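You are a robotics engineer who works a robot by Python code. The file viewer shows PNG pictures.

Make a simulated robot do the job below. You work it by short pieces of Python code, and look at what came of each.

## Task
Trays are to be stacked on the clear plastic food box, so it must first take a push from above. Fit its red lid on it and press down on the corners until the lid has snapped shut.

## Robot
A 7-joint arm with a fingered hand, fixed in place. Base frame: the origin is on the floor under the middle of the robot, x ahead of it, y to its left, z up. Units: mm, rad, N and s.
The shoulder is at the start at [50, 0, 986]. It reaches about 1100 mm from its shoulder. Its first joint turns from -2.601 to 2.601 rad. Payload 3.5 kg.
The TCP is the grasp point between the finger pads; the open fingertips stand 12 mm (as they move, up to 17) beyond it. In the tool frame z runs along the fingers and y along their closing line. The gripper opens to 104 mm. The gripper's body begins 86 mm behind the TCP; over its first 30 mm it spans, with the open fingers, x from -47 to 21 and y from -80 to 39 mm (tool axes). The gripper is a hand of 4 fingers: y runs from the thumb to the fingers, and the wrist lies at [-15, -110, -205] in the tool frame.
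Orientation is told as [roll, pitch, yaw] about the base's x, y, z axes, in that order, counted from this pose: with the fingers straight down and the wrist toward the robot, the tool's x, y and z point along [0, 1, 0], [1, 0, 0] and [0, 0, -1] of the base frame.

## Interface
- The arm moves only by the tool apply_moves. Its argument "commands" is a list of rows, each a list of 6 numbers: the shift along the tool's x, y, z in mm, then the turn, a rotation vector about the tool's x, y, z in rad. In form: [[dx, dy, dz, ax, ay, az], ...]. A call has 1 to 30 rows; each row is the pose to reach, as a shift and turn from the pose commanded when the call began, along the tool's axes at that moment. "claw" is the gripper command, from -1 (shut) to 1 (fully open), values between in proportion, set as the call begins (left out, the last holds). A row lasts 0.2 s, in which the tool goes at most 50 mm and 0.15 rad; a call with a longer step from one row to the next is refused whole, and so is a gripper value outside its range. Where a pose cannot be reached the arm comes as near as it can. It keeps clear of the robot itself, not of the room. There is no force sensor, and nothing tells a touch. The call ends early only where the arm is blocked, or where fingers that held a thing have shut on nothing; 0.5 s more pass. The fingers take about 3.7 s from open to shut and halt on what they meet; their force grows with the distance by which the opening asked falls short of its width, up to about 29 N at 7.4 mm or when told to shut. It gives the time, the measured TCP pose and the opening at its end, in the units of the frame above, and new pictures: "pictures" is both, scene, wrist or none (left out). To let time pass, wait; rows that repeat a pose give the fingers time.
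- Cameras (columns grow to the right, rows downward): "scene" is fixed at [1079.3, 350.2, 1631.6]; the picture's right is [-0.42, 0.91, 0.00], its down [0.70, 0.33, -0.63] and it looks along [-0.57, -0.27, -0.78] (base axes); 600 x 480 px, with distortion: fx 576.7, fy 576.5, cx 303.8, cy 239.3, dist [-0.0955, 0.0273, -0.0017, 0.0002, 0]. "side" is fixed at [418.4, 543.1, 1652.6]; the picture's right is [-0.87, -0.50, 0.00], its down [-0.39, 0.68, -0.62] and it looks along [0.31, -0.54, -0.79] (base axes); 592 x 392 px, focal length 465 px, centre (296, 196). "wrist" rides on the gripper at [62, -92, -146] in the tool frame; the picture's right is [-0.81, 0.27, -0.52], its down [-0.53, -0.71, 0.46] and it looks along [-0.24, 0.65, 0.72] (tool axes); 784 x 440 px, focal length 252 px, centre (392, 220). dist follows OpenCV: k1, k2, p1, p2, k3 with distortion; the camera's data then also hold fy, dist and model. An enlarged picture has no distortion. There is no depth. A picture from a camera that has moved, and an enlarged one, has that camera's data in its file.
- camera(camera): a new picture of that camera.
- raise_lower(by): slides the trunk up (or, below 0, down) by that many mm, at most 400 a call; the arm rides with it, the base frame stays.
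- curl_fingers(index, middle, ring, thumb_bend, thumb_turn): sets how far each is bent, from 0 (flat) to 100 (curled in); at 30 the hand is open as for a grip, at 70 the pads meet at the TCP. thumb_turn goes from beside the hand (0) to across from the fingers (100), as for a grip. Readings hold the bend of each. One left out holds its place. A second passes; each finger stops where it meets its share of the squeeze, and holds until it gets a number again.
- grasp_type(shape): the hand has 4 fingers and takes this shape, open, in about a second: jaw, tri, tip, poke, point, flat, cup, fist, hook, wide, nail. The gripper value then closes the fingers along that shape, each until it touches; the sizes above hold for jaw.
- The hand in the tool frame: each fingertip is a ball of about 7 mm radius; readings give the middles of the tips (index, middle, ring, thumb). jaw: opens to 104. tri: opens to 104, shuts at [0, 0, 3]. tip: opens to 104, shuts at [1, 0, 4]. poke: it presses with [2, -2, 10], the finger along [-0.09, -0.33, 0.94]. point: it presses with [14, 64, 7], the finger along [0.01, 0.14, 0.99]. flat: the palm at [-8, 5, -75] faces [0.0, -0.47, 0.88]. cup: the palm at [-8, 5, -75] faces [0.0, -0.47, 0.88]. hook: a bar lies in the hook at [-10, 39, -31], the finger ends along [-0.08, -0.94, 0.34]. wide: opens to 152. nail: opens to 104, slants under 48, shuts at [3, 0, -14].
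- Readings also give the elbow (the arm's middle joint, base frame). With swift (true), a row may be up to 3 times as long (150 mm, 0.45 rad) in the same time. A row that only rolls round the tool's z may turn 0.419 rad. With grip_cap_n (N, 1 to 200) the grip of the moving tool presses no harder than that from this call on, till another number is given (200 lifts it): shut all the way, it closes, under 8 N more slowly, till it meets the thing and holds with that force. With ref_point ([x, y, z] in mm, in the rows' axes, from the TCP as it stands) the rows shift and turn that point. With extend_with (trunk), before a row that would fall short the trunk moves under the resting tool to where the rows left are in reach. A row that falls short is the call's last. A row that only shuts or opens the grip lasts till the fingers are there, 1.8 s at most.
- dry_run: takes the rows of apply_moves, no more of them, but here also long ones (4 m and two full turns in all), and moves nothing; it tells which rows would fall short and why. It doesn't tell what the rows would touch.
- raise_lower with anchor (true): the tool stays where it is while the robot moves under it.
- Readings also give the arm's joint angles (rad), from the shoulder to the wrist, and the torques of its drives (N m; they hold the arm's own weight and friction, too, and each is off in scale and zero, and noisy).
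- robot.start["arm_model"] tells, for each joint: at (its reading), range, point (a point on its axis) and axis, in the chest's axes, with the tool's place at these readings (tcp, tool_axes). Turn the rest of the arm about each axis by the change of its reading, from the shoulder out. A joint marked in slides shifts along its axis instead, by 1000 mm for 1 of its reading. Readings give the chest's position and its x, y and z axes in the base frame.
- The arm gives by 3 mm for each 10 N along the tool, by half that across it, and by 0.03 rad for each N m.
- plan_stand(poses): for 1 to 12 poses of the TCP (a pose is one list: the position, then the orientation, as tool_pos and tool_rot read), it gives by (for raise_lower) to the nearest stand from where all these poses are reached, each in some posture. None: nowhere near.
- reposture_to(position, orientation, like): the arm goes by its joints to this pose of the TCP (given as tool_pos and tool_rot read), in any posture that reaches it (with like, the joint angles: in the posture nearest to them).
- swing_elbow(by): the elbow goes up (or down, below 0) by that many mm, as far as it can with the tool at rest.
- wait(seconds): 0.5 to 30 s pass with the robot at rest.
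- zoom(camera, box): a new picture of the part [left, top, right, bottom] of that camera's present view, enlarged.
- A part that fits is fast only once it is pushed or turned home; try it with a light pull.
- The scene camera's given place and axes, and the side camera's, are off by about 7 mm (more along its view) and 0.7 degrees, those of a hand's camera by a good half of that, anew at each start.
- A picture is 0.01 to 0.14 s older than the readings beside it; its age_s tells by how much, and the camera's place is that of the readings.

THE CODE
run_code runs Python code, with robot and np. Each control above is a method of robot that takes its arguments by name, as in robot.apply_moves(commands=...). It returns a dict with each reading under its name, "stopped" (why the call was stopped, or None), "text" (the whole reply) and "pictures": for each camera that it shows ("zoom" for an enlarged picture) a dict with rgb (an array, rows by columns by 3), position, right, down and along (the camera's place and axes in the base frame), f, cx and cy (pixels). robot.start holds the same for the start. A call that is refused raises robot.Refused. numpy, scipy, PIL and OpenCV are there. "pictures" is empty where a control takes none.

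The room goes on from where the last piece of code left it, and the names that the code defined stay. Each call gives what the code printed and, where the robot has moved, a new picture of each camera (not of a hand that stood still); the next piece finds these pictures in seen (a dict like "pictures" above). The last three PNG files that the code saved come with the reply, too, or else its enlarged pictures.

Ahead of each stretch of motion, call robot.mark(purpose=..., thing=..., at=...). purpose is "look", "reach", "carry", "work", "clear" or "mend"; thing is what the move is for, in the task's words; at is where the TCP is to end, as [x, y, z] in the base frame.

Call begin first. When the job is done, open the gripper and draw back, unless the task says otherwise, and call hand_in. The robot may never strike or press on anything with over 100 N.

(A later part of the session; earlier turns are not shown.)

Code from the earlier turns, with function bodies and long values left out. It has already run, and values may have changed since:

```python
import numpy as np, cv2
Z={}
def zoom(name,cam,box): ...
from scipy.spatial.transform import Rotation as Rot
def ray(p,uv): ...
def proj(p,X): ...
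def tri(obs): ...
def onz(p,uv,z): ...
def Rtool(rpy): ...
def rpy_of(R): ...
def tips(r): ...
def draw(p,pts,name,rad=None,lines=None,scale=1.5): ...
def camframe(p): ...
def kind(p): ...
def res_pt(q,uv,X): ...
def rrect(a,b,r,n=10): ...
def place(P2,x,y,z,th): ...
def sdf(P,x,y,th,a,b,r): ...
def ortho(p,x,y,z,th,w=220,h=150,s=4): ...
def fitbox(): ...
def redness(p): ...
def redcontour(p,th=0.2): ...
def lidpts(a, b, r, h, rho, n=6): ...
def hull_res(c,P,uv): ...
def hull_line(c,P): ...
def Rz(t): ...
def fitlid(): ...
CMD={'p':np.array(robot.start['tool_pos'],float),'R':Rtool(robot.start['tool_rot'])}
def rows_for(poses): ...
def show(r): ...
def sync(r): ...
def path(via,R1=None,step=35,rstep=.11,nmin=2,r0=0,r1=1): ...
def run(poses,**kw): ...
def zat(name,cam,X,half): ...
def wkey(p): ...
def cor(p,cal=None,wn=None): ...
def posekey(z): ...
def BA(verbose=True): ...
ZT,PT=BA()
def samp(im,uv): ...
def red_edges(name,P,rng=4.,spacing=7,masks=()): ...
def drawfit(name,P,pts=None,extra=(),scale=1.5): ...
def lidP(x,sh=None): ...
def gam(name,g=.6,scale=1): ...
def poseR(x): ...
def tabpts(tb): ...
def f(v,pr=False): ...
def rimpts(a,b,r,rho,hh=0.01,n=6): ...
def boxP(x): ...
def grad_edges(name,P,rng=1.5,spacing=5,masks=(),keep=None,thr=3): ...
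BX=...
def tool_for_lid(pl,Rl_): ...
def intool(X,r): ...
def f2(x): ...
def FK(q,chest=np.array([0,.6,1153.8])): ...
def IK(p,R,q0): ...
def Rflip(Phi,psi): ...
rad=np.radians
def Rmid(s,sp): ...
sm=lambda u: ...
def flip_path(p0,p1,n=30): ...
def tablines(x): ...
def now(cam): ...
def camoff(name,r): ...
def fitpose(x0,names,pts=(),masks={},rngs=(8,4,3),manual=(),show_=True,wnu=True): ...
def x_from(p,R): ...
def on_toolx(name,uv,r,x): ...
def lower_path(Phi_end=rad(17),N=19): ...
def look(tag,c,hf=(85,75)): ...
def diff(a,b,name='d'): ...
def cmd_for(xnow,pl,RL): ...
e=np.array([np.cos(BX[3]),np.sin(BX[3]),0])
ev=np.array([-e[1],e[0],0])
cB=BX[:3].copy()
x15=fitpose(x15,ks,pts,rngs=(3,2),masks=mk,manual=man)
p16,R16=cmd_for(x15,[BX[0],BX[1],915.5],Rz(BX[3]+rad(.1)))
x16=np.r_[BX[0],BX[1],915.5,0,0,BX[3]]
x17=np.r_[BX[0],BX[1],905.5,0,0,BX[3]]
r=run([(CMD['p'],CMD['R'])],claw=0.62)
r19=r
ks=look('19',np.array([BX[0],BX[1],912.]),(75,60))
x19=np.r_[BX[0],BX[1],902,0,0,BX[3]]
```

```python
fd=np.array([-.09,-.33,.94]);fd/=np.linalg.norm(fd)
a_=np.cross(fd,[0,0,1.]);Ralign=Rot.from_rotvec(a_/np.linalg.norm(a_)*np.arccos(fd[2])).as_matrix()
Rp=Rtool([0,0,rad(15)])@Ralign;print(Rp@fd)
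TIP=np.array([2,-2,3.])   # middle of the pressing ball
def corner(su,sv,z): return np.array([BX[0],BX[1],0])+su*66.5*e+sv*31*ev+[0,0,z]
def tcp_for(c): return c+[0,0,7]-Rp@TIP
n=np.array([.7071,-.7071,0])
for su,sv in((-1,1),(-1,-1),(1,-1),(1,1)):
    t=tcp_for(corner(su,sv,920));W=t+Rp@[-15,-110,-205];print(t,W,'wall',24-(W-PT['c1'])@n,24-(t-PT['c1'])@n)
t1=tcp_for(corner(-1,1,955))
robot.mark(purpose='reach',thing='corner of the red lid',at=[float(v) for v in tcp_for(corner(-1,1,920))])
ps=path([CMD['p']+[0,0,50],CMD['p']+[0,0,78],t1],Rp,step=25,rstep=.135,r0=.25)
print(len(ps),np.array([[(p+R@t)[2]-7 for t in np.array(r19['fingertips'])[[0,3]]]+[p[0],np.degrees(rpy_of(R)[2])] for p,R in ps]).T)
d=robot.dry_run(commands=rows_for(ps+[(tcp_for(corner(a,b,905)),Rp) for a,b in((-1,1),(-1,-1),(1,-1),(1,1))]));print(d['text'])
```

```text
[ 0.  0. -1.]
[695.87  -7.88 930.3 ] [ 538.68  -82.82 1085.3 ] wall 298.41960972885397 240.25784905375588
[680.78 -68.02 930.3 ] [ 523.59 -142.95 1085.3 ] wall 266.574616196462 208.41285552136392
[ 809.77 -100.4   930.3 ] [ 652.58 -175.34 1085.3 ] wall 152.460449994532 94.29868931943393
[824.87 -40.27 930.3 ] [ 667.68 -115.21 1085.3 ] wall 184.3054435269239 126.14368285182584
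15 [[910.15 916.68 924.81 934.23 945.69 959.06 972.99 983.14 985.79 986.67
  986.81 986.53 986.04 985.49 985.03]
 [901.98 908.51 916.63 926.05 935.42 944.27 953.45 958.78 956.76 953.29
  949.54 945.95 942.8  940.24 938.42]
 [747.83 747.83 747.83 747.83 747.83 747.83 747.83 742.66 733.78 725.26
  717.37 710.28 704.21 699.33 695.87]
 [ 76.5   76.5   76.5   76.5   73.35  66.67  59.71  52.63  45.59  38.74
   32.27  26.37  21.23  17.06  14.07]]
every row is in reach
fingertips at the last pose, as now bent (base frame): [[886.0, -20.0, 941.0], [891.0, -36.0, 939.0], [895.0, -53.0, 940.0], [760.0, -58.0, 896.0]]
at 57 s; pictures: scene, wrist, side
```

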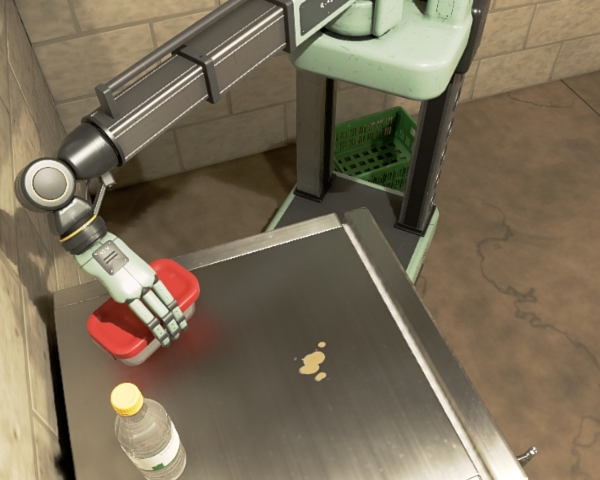

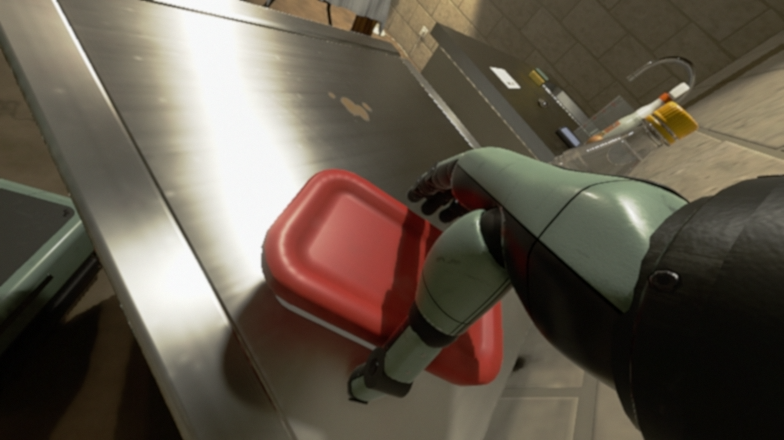

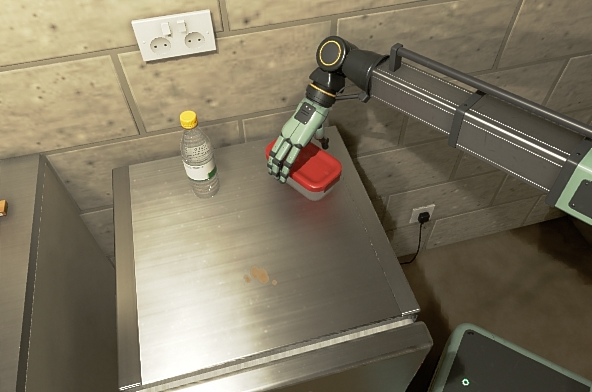

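```python
r=run(ps)
r=robot.grasp_type(shape='poke');show(r);r20=r
cc=np.array([BX[0],BX[1],905.])
ks=look('20',cc,(80,64))
x20=np.r_[BX[0],BX[1],904.3,0,0,BX[3]]
for k in ks: draw(cor(Z[k]),tips(r20),k,7,lines=[hull_line(cor(Z[k]),lidP(x20))])
print(tips(r20))
```

```text
t 60.9 stopped None pos [696.2, -8.7, 964.6] rot [0.095, -0.338, 0.246] w 123.9 | cmd [695.87  -7.88 965.3 ] [0.0955, -0.3362, 0.2456]
  bend [25.0, 25.0, 24.0, 0.0, 100.0] tips [[5.8, 68.4, -2.7], [-10.5, 69.5, -2.4], [-28.4, 69.2, -4.9], [1.0, -68.6, -3.1]]
  q [0.171, 1.501, 0.049, 0.049, 0.684, -0.696, -0.747] tau [1.14, 16.08, 0.73, -2.46, 0.4, 0.56, -0.41] chest [-1.0, 1.4, 1154.7]
t 62.5 stopped None pos [697.4, -9.6, 965.1] rot [0.093, -0.34, 0.242] w 0.0 | cmd [695.87  -7.88 965.3 ] [0.0955, -0.3362, 0.2456]
  bend [71.0, 90.0, 91.0, 100.0, 89.0] tips [[3.5, 0.2, 3.7], [-9.1, -4.5, -41.3], [-24.8, -6.5, -49.5], [13.8, 0.7, -36.3]]
  q [0.171, 1.499, 0.049, 0.049, 0.684, -0.695, -0.749] tau [1.13, 16.88, 0.17, -2.6, 0.25, 0.4, -0.38] chest [-1.0, 1.3, 1154.7]
[[ 697.75   -5.57  962.  ]
 [ 683.33  -26.36 1001.57]
 [ 683.26  -43.26 1007.23]
 [ 683.44   -2.37 1000.62]]
at 63 s; pictures: scene, wrist, side, sc_p20.png, sd_p20.png, wr_p20.png
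```

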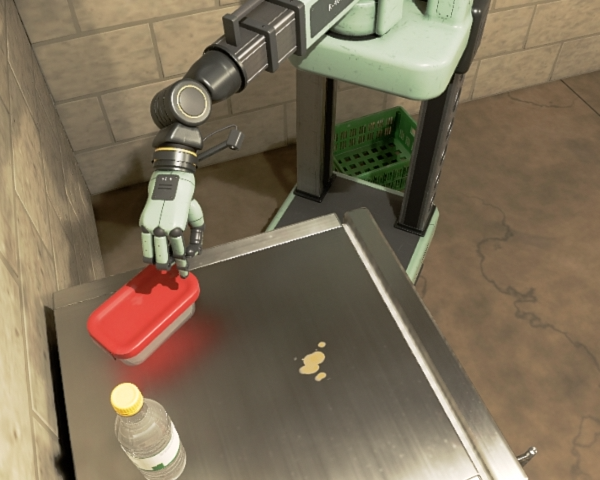

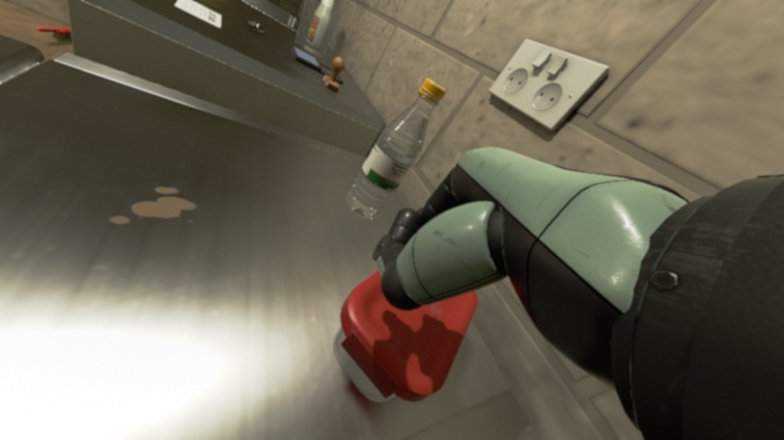

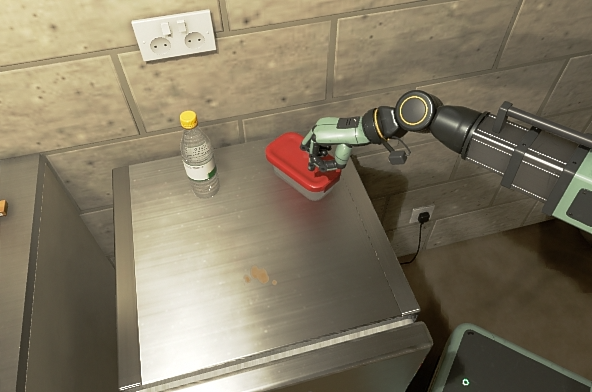

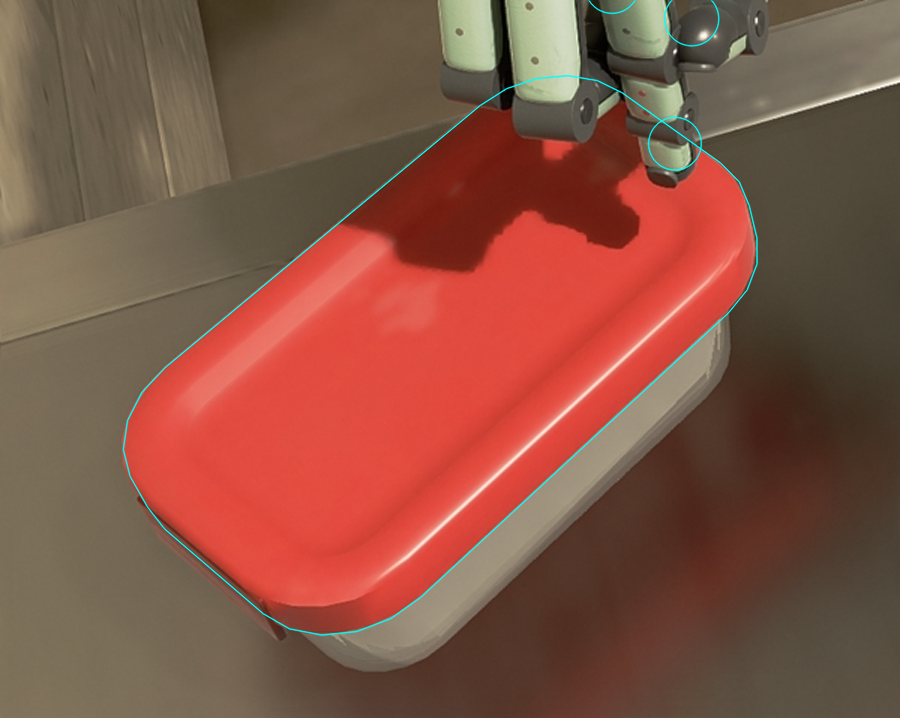

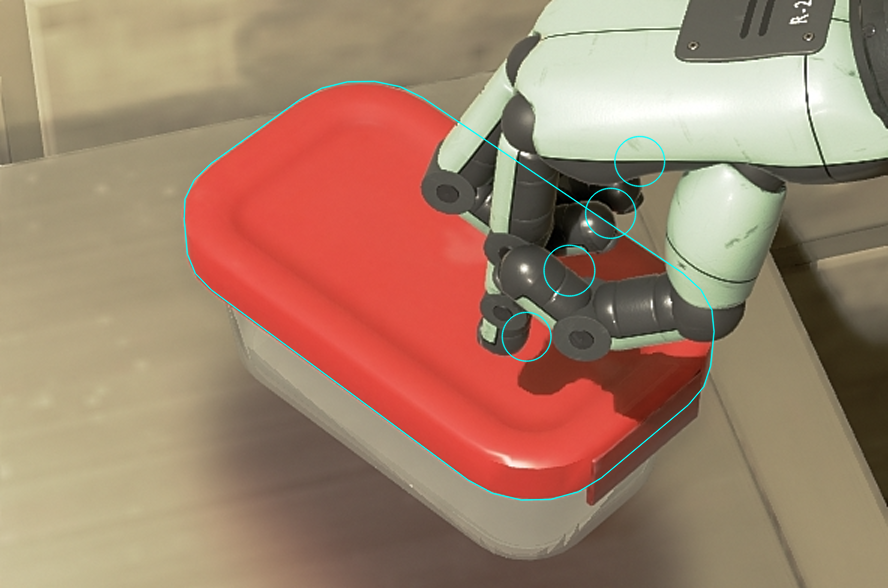

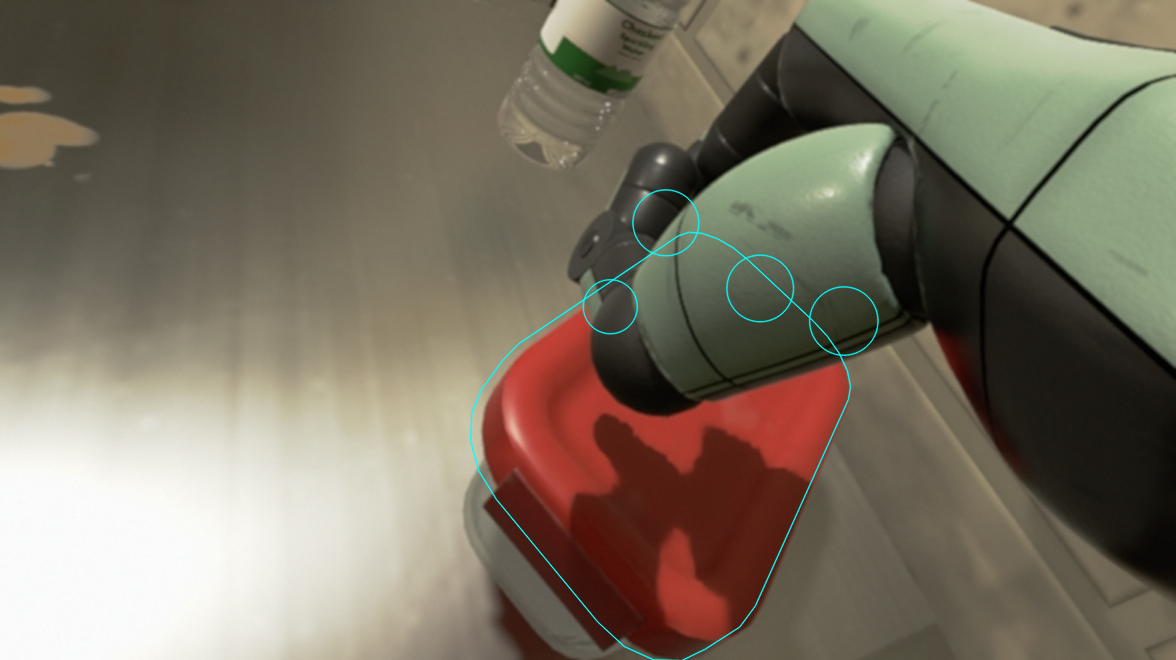

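```python
ks=look('21',cc,(80,64))
print('still?',[float(np.abs(Z[a]['rgb'].astype(int)-Z[b]['rgb']).mean().round(1)) for a,b in(('sd_p20','sd_p21'),('sc_p20','sc_p21'))])
for nm,a,b in(('tip',(667,157),(502,331)),('thumb IP',(759,18),(580,338)),('mid PIP',(586,108),(447,193)),('idx DIP',(692,110),(499,312))):
    print(nm,tri([(cor(Z['sc_p20']),np.array(a)/1.5),(cor(Z['sd_p20']),np.array(b)/1.5)]))
def lidfit(tag,x0,masks={},show_=True):
    mk={'sc_p'+tag:[(85,325,195,432)]+list(masks.get('sc',())),'sd_p'+tag:[(385,228,490,345)]+list(masks.get('sd',()))}
    x=fitpose(x0,list(mk),(),rngs=(4,2.5),masks=mk,show_=show_)
    C=np.array([[a*72,b*36,0] for a,b in((-1,1),(-1,-1),(1,-1),(1,1))])@poseR(x).T+x[:3]
    print('corner z',C[:,2],'shift',((x[:3]-cB)@e).round(2),((x[:3]-cB)@ev).round(2))
    return x
x21=lidfit('21',x20,{'sc':[(300,0,475,100)],'sd':[(295,0,500,235)]})
```

```text
still? [0.8, 0.8]
tip (array([703.92,  -3.16, 964.05]), [0.7, 0.7])
thumb IP (array([671.98,  10.74, 993.09]), [1.1, 1.1])
mid PIP (array([ 723.79,   -6.26, 1007.93]), [0.8, 0.8])
idx DIP (array([699.79,   5.94, 983.99]), [1.3, 1.3])
lid [751.28 -52.66 903.52] [ -0.01   0.24 -14.12] med res 0.17 wn [ 0.  0. -0.] [-0. -0.  0.] {'sc_p21': 121, 'sd_p21': 81}
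corner z [903.82 903.83 903.23 903.21] shift 0.07 -0.49
at 63 s; pictures: sc_p21.png, sd_p21.png
```

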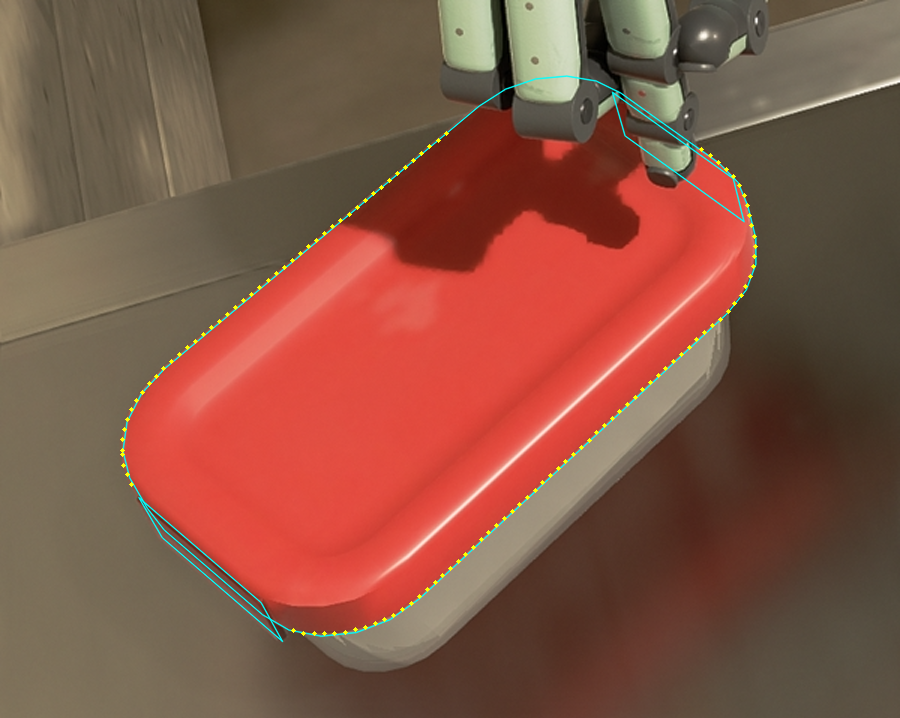

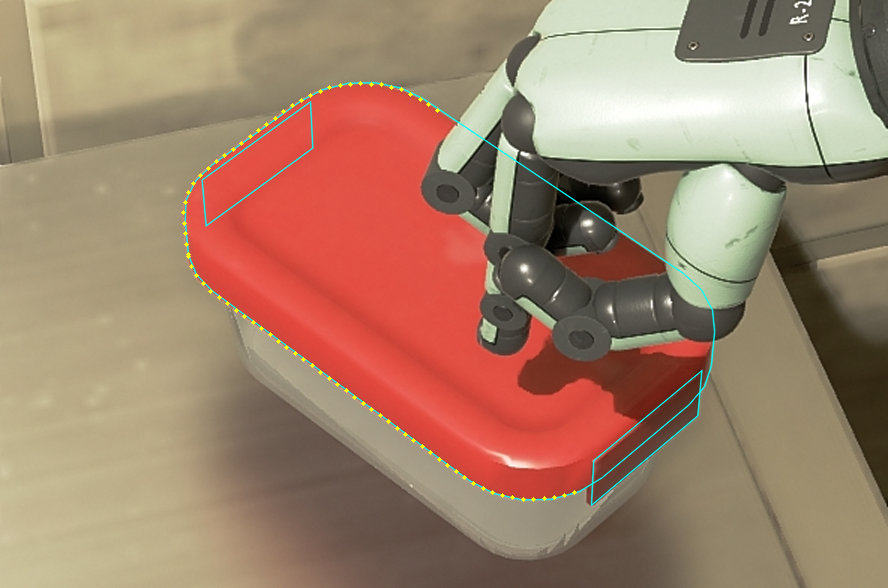

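```python
OFF=np.array([703.9,-3.2,964.0])-CMD['p'];ZL=919.4
def tcp_for(c): return c+[0,0,7]-OFF
def press_rows(su,sv,d0,d1,step=3.):
    n=max(1,int(np.ceil(abs(d1-d0)/step)))
    return [(tcp_for(corner(su,sv,ZL-d)),Rp) for d in np.linspace(d0,d1,n+1)[1:]]
def force(r,r0):
    arm=np.hypot(r['tool_pos'][0]-50,r['tool_pos'][1])/1000
    print('  force by torque %.0f N, give %.1f mm'%((r0['joint torques'][1]-r['joint torques'][1])/arm,r['tool_pos'][2]-CMD['p'][2]))
robot.mark(purpose='work',thing='corner of the red lid',at=[float(v) for v in tcp_for(corner(-1,1,ZL-11))])
r=run(path([tcp_for(corner(-1,1,ZL+6))],step=15)+press_rows(-1,1,-6,11));r22=r;force(r,r20)
look('22',cc,(80,64))
x22=lidfit('22',x21,{'sc':[(300,0,530,150)],'sd':[(295,0,500,290)]})
```

```text
t 64.9 stopped None pos [685.1, -10.9, 925.9] rot [0.099, -0.347, 0.245] w 0.0 | cmd [686.36 -10.59 916.7 ] [0.0955, -0.3362, 0.2456]
  bend [70.0, 93.0, 95.0, 100.0, 100.0] tips [[2.3, 0.9, 3.6], [-9.5, -3.6, -47.2], [-25.8, -7.1, -55.0], [6.0, -3.1, -40.9]]
  q [0.182, 1.414, 0.045, 0.045, 0.775, -0.635, -0.857] tau [3.07, 1.84, 1.88, -0.31, -2.28, -1.24, -0.88] chest [-1.9, 0.8, 1155.2]
  force by torque 24 N, give 9.2 mm
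lid [750.8  -52.58 904.01] [ -0.43  -0.5  -14.17] med res 0.16 wn [ 0. -0. -0.] [-0. -0.  0.] {'sc_p22': 111, 'sd_p22': 80}
corner z [903.11 903.66 904.9  904.36] shift -0.42 -0.53
at 65 s; pictures: scene, wrist, side, sc_p22.png, sd_p22.png
```

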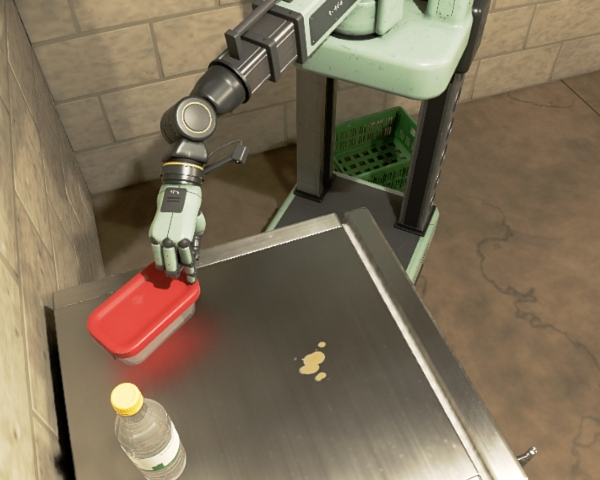

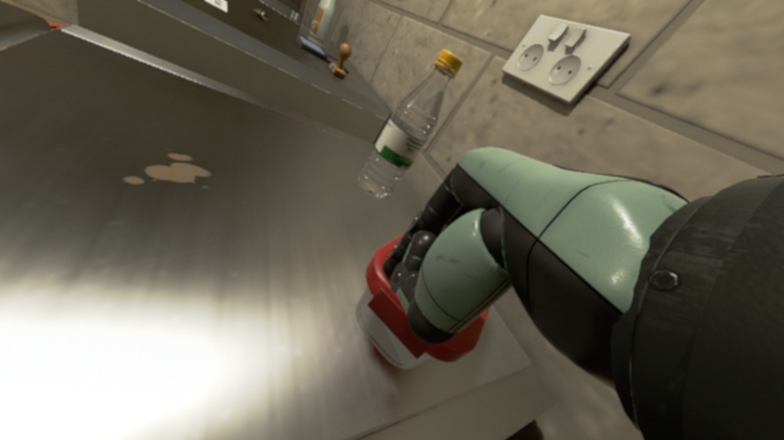

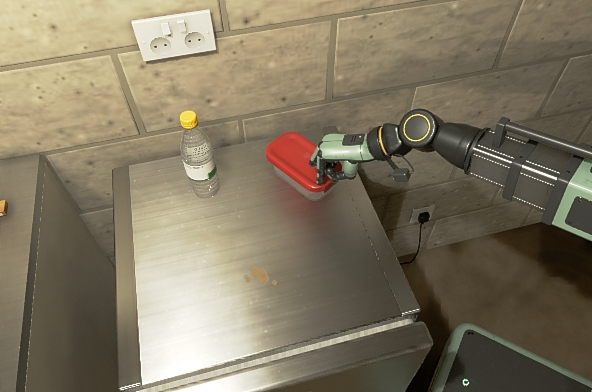

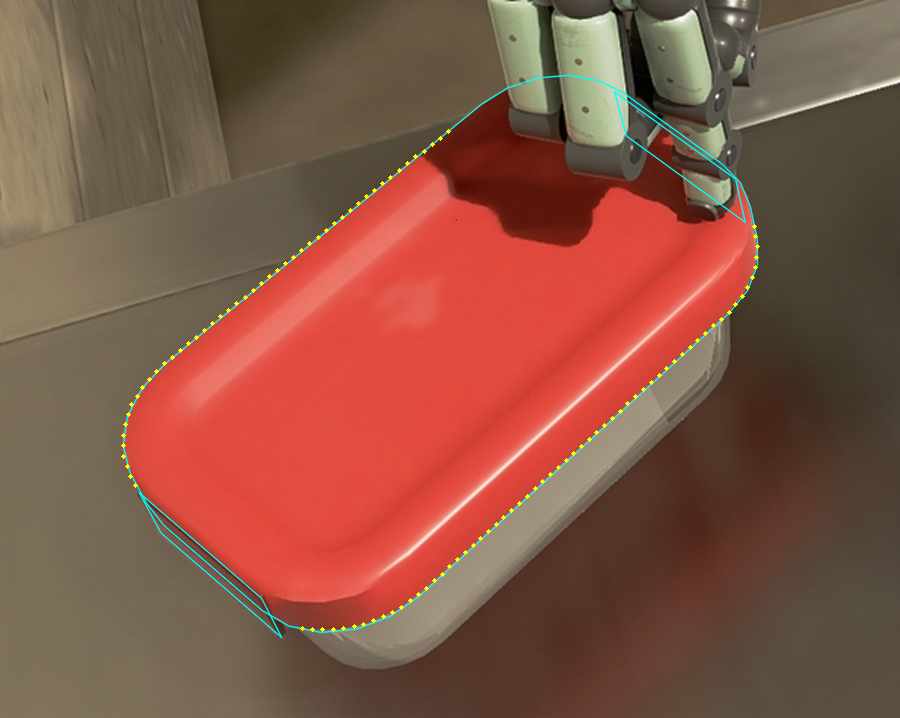

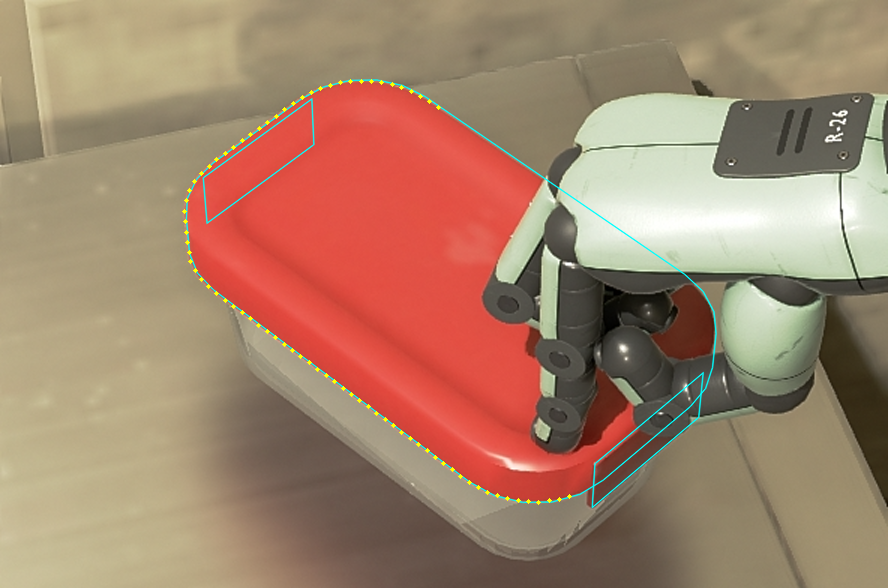

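```python
inw=(e-ev)/np.sqrt(2)
r=run([(p+inw*(k+1)/3,R) for k,(p,R) in enumerate(press_rows(-1,1,11,17,2))]);r23=r;force(r,r20)
look('23',cc,(80,64))
x23=lidfit('23',x22,{'sc':[(300,0,530,150)],'sd':[(330,0,500,290)]})
```

```text
t 66.1 stopped None pos [684.7, -11.3, 926.4] rot [0.1, -0.356, 0.24] w 0.0 | cmd [686.87 -11.45 910.7 ] [0.0955, -0.3362, 0.2456]
  bend [70.0, 93.0, 95.0, 100.0, 100.0] tips [[1.9, 2.7, 3.3], [-9.5, -3.6, -47.2], [-25.8, -7.1, -55.0], [6.0, -3.1, -40.9]]
  q [0.183, 1.41, 0.045, 0.045, 0.792, -0.628, -0.873] tau [4.64, -9.64, 7.54, 5.32, -4.54, -2.37, -1.2] chest [-4.6, 0.5, 1154.5]
  force by torque 42 N, give 15.7 mm
lid [751.12 -53.11 903.54] [ -0.4   -0.15 -14.44] med res 0.17 wn [-0. -0. -0.] [-0. -0. -0.] {'sc_p23': 111, 'sd_p23': 87}
corner z [903.1  903.6  903.97 903.48] shift 0.03 -0.97
at 66 s; pictures: scene, wrist, side, sc_p23.png, sd_p23.png
```

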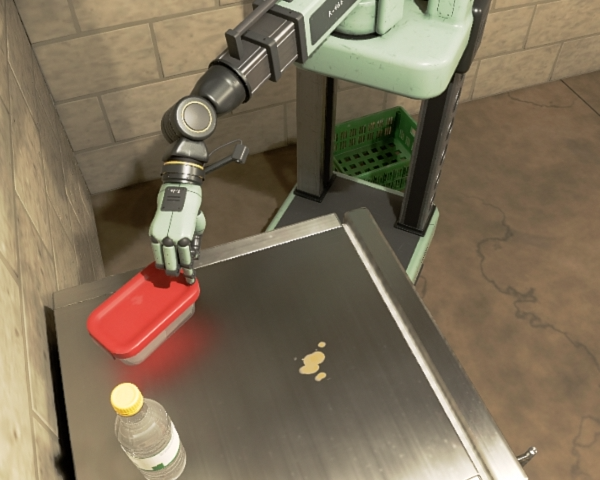

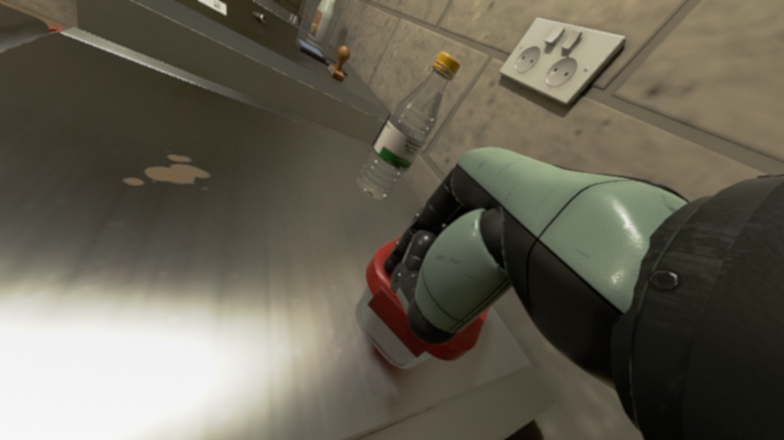

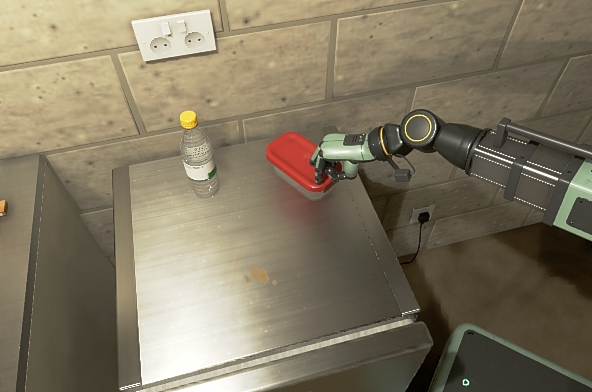

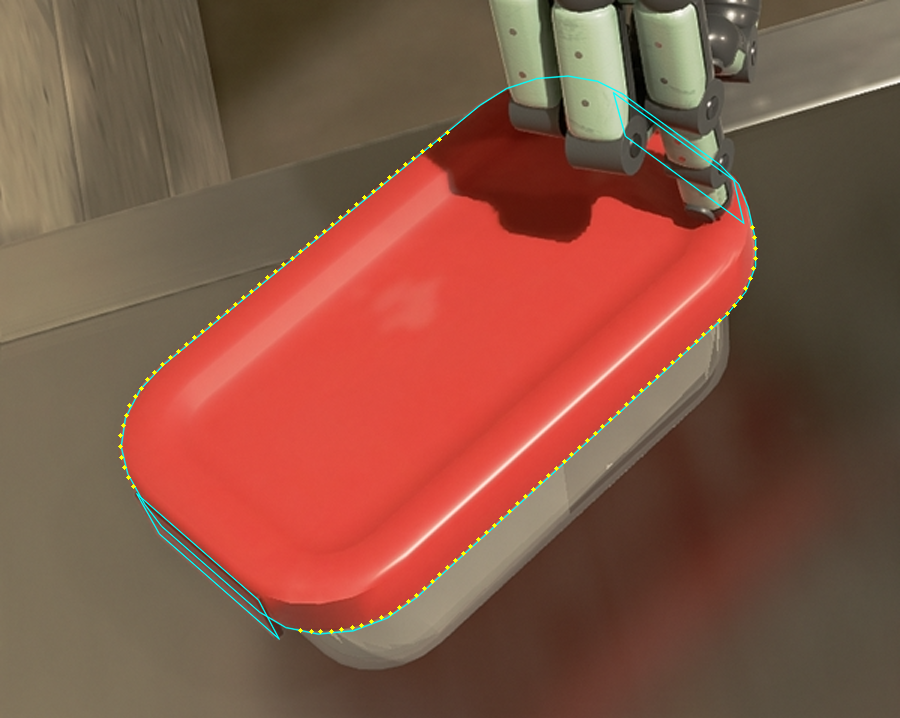

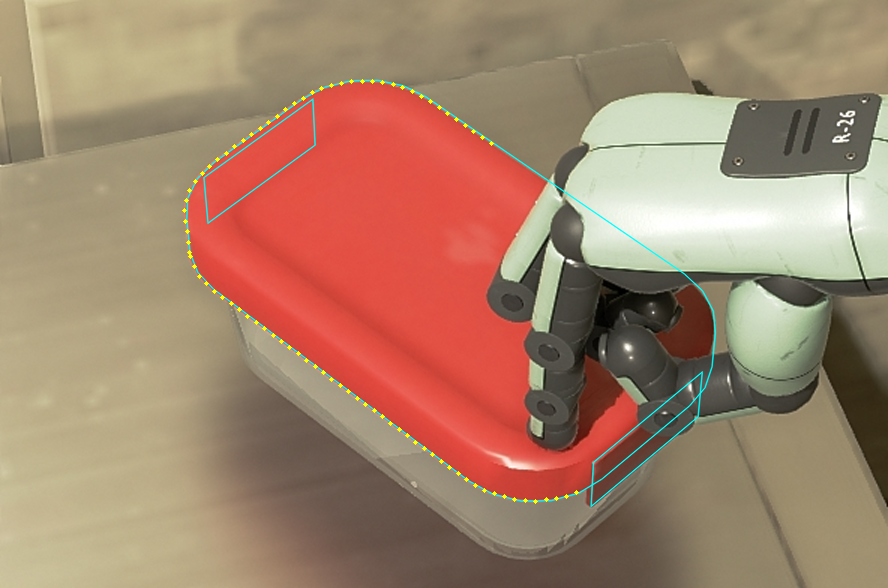

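```python
zt_=Rp[:,2].copy();zt_[2]=0;zt_/=np.linalg.norm(zt_)
r=run([(p+inw+zt_*.5*(k+1),R) for k,(p,R) in enumerate(press_rows(-1,1,17,22,2))]);r24=r;force(r,r20)
look('24',cc,(80,64))
x24=lidfit('24',x23,{'sc':[(300,0,530,150)],'sd':[(330,0,500,290)]})
```

```text
t 67.4 stopped stopped in row 3: the arm was blocked; the commanded pose is now the measured one pos [688.5, -11.6, 927.4] rot [0.099, -0.367, 0.236] w 0.0 | cmd [688.17 -10.69 905.7 ] [0.0955, -0.3362, 0.2456]
  bend [71.0, 93.0, 95.0, 100.0, 100.0] tips [[2.3, -0.9, 3.0], [-9.5, -3.6, -47.2], [-25.8, -7.1, -55.0], [6.0, -3.1, -40.9]]
  q [0.183, 1.414, 0.045, 0.045, 0.805, -0.62, -0.881] tau [2.26, 12.77, -3.52, -5.46, -0.5, -0.09, -0.46] chest [0.3, 1.8, 1153.7]
time_s: 67.4
tool_pos: [688.5, -11.6, 927.4]
tool_rot: [0.099, -0.367, 0.236]
grip_width: 0.0
shape: poke
bend: [71.0, 93.0, 95.0, 100.0, 100.0]
fingertips: [[2.3, -0.9, 3.0], [-9.5, -3.6, -47.2], [-25.8, -7.1, -55.0], [6.0, -3.1, -40.9]]
joint angles: [0.183, 1.414, 0.045, 0.045, 0.805, -0.62, -0.881]
joint torques: [2.26, 12.77, -3.52, -5.46, -0.5, -0.09, -0.46]
elbow: [428.1, -72.7, 1090.7]
joints allow a turn about the tool's z of: [0.349, -2.618]
trunk travel left (down, up): [-640.0, 70.0]
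chest position: [0.3, 1.8, 1153.7]
chest axes: [[1.0, -0.0001, 0.0003], [0.0001, 1.0, -0.0004], [-0.0003, 0.0004, 1.0]]
stopped in row 3: the arm was blocked; the commanded pose is now the measured one
  force by torque 6 N, give 21.7 mm
lid [751.03 -53.6  903.7 ] [ -0.14  -0.21 -14.43] med res 0.18 wn [ 0. -0.  0.] [0. 0. 0.] {'sc_p24': 111, 'sd_p24': 87}
corner z [903.35 903.53 904.06 903.88] shift 0.06 -1.46
at 67 s; pictures: scene, wrist, side, sc_p24.png, sd_p24.png
```

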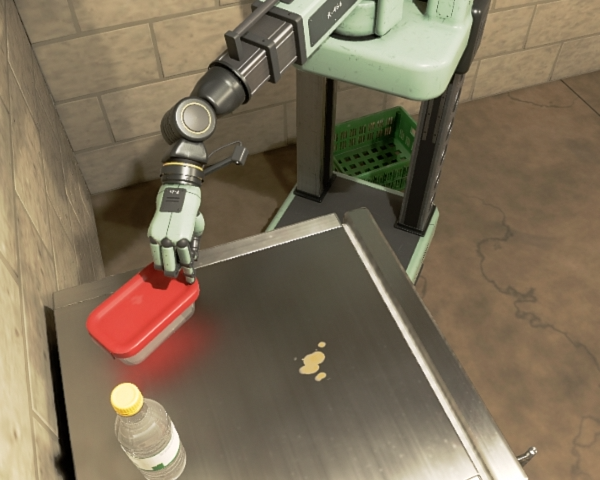

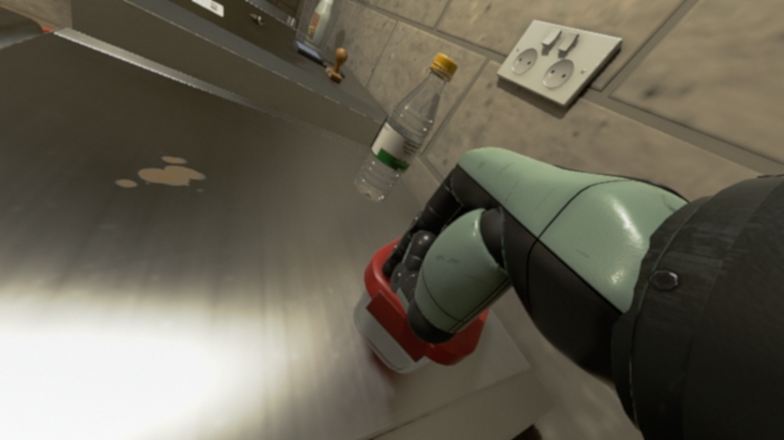

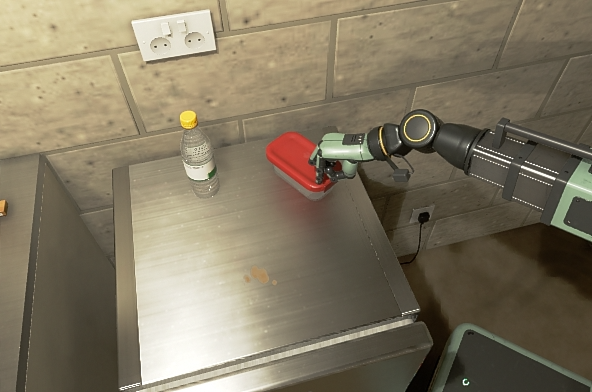

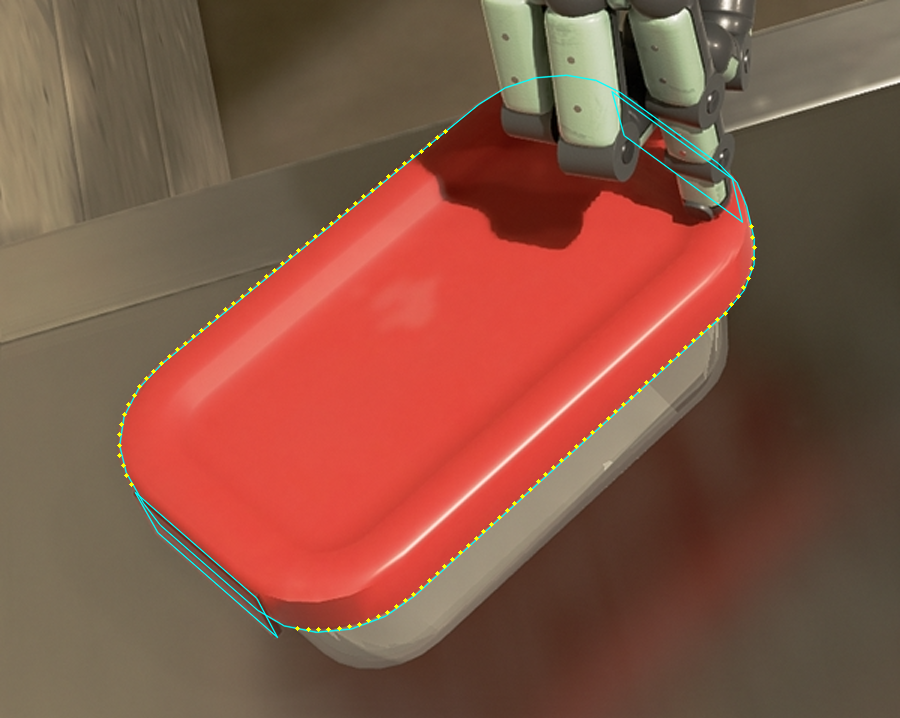

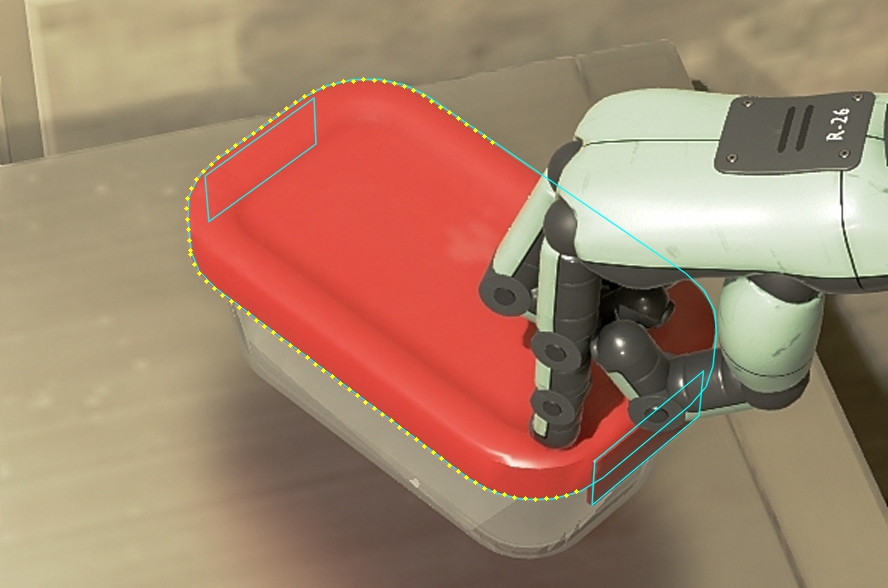

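```python
sync(r24);CMD['p']=CMD['p']-[.9,-1.2,-.4]-[0,0,1.5]
def setbox(x):
    global e,ev,LC
    e=np.array([np.cos(x[5]),np.sin(x[5]),0]);ev=np.array([-e[1],e[0],0]);LC=np.array([x[0],x[1],0])
setbox(x24)
def corner(su,sv,z): return LC+su*66*e+sv*30.5*ev+[0,0,z]
print('tip at corner 1',(tri([(cor(Z['sc_p23']),np.array((704,195))/1.5),(cor(Z['sd_p23']),np.array((553,424))/1.5)])[0]-x23[:3])@poseR(x23))
robot.mark(purpose='reach',thing='corner of the red lid',at=[float(v) for v in tcp_for(corner(-1,-1,ZL))])
t=tcp_for(corner(-1,-1,ZL+9))
r=run(path([CMD['p']+[0,0,22],t+[0,0,12],t],Rp,step=20));r25=r
look('25',cc,(80,64))
x25=lidfit('25',x24,{'sc':[(215,0,440,130)],'sd':[(360,0,592,290)]})
```

```text
tip at corner 1 [-71.27  28.14  22.4 ]
t 69.5 stopped None pos [670.7, -73.0, 934.7] rot [0.097, -0.329, 0.245] w 0.0 | cmd [671.49 -71.38 936.7 ] [0.0955, -0.3362, 0.2456]
  bend [71.0, 93.0, 95.0, 100.0, 100.0] tips [[3.4, -0.3, 3.6], [-9.5, -3.6, -47.2], [-25.8, -7.1, -55.0], [6.0, -3.1, -40.9]]
  q [0.309, 1.442, 0.047, 0.047, 0.819, -0.757, -0.949] tau [0.92, 16.22, -2.22, -4.79, 0.36, 0.33, -0.33] chest [0.2, 0.4, 1154.6]
lid [750.79 -52.7  903.52] [  0.     0.23 -12.96] med res 0.19 wn [-0.  0.  0.] [-0.  0. -0.] {'sc_p25': 114, 'sd_p25': 91}
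corner z [903.81 903.8  903.23 903.24] shift -0.39 -0.65
at 70 s; pictures: scene, wrist, side, sc_p25.png, sd_p25.png
```

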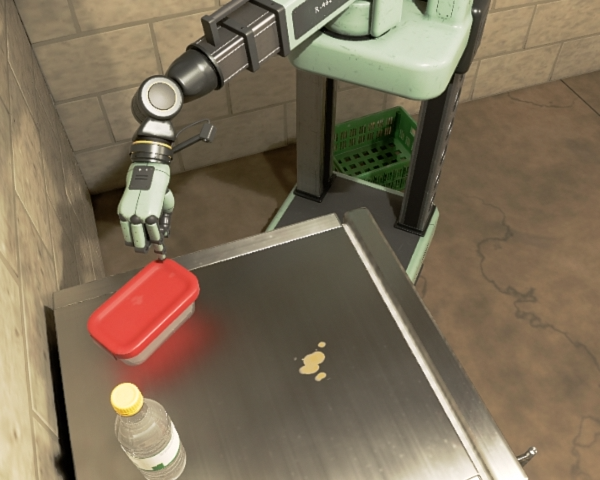

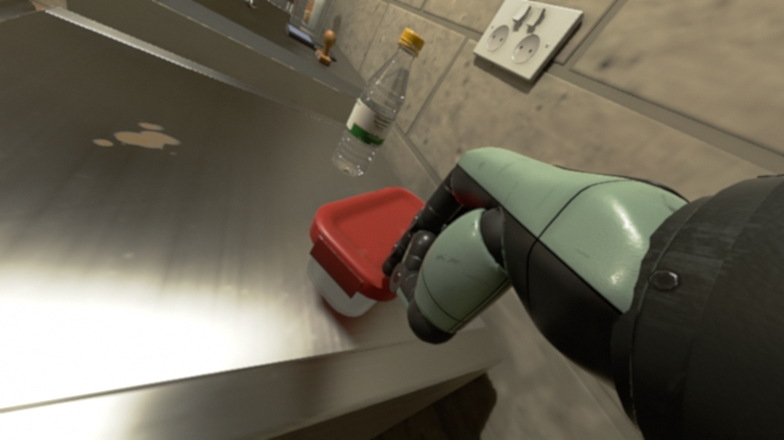

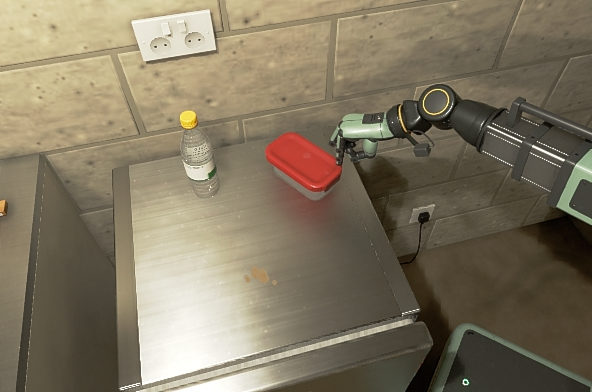

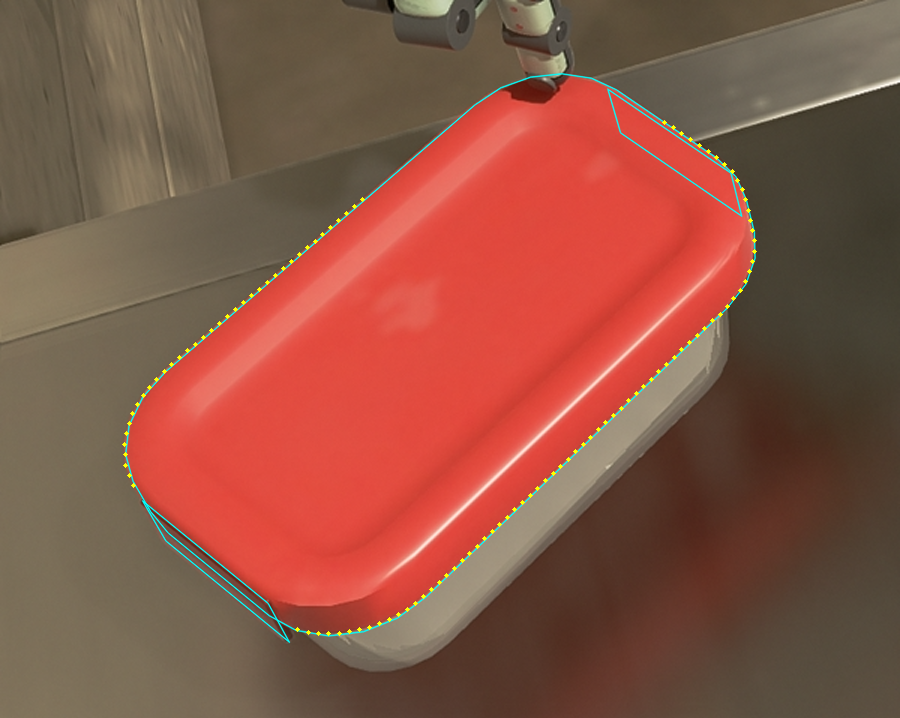

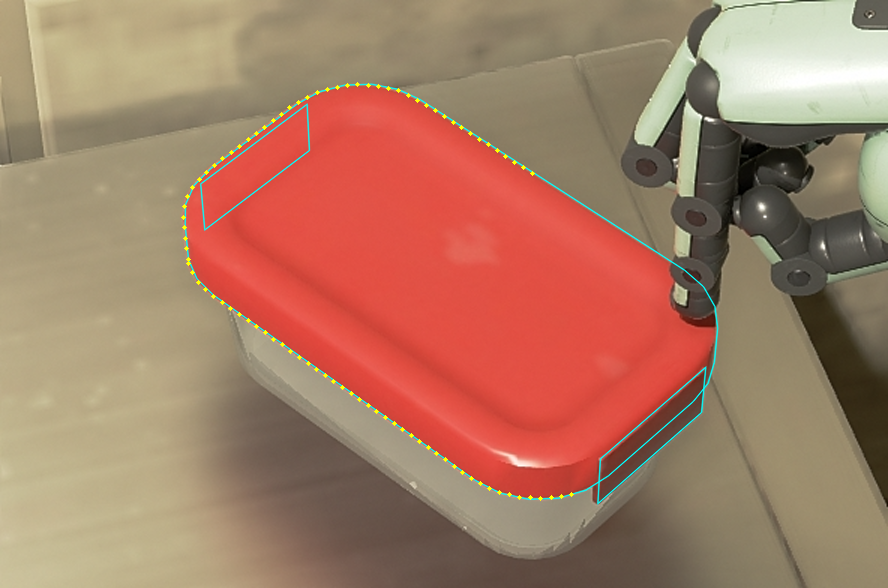

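```python
tp,er=tri([(cor(Z['sc_p25']),np.array((545,62))/1.5),(cor(Z['sd_p25']),np.array((694,295))/1.5)]);print(tp,er,(tp-x25[:3])@poseR(x25),tp-CMD['p'],tips(r25)[0])
diff('sc_p21','sc_p25','d1');diff('sd_p21','sd_p25','d2')
Z['wr_e25']=robot.zoom(camera='wrist',box=[260,200,480,324])['pictures']['zoom'];gam('wr_e25',.6,1.5)
```

```text
[673.12 -67.84 934.05] [0.7, 0.7] [-72.42 -32.18  30.25] [ 1.63  3.53 -2.64] [670.54 -69.19 931.52]
at 70 s; pictures: d1.png, d2.png, wr_e25.png
```

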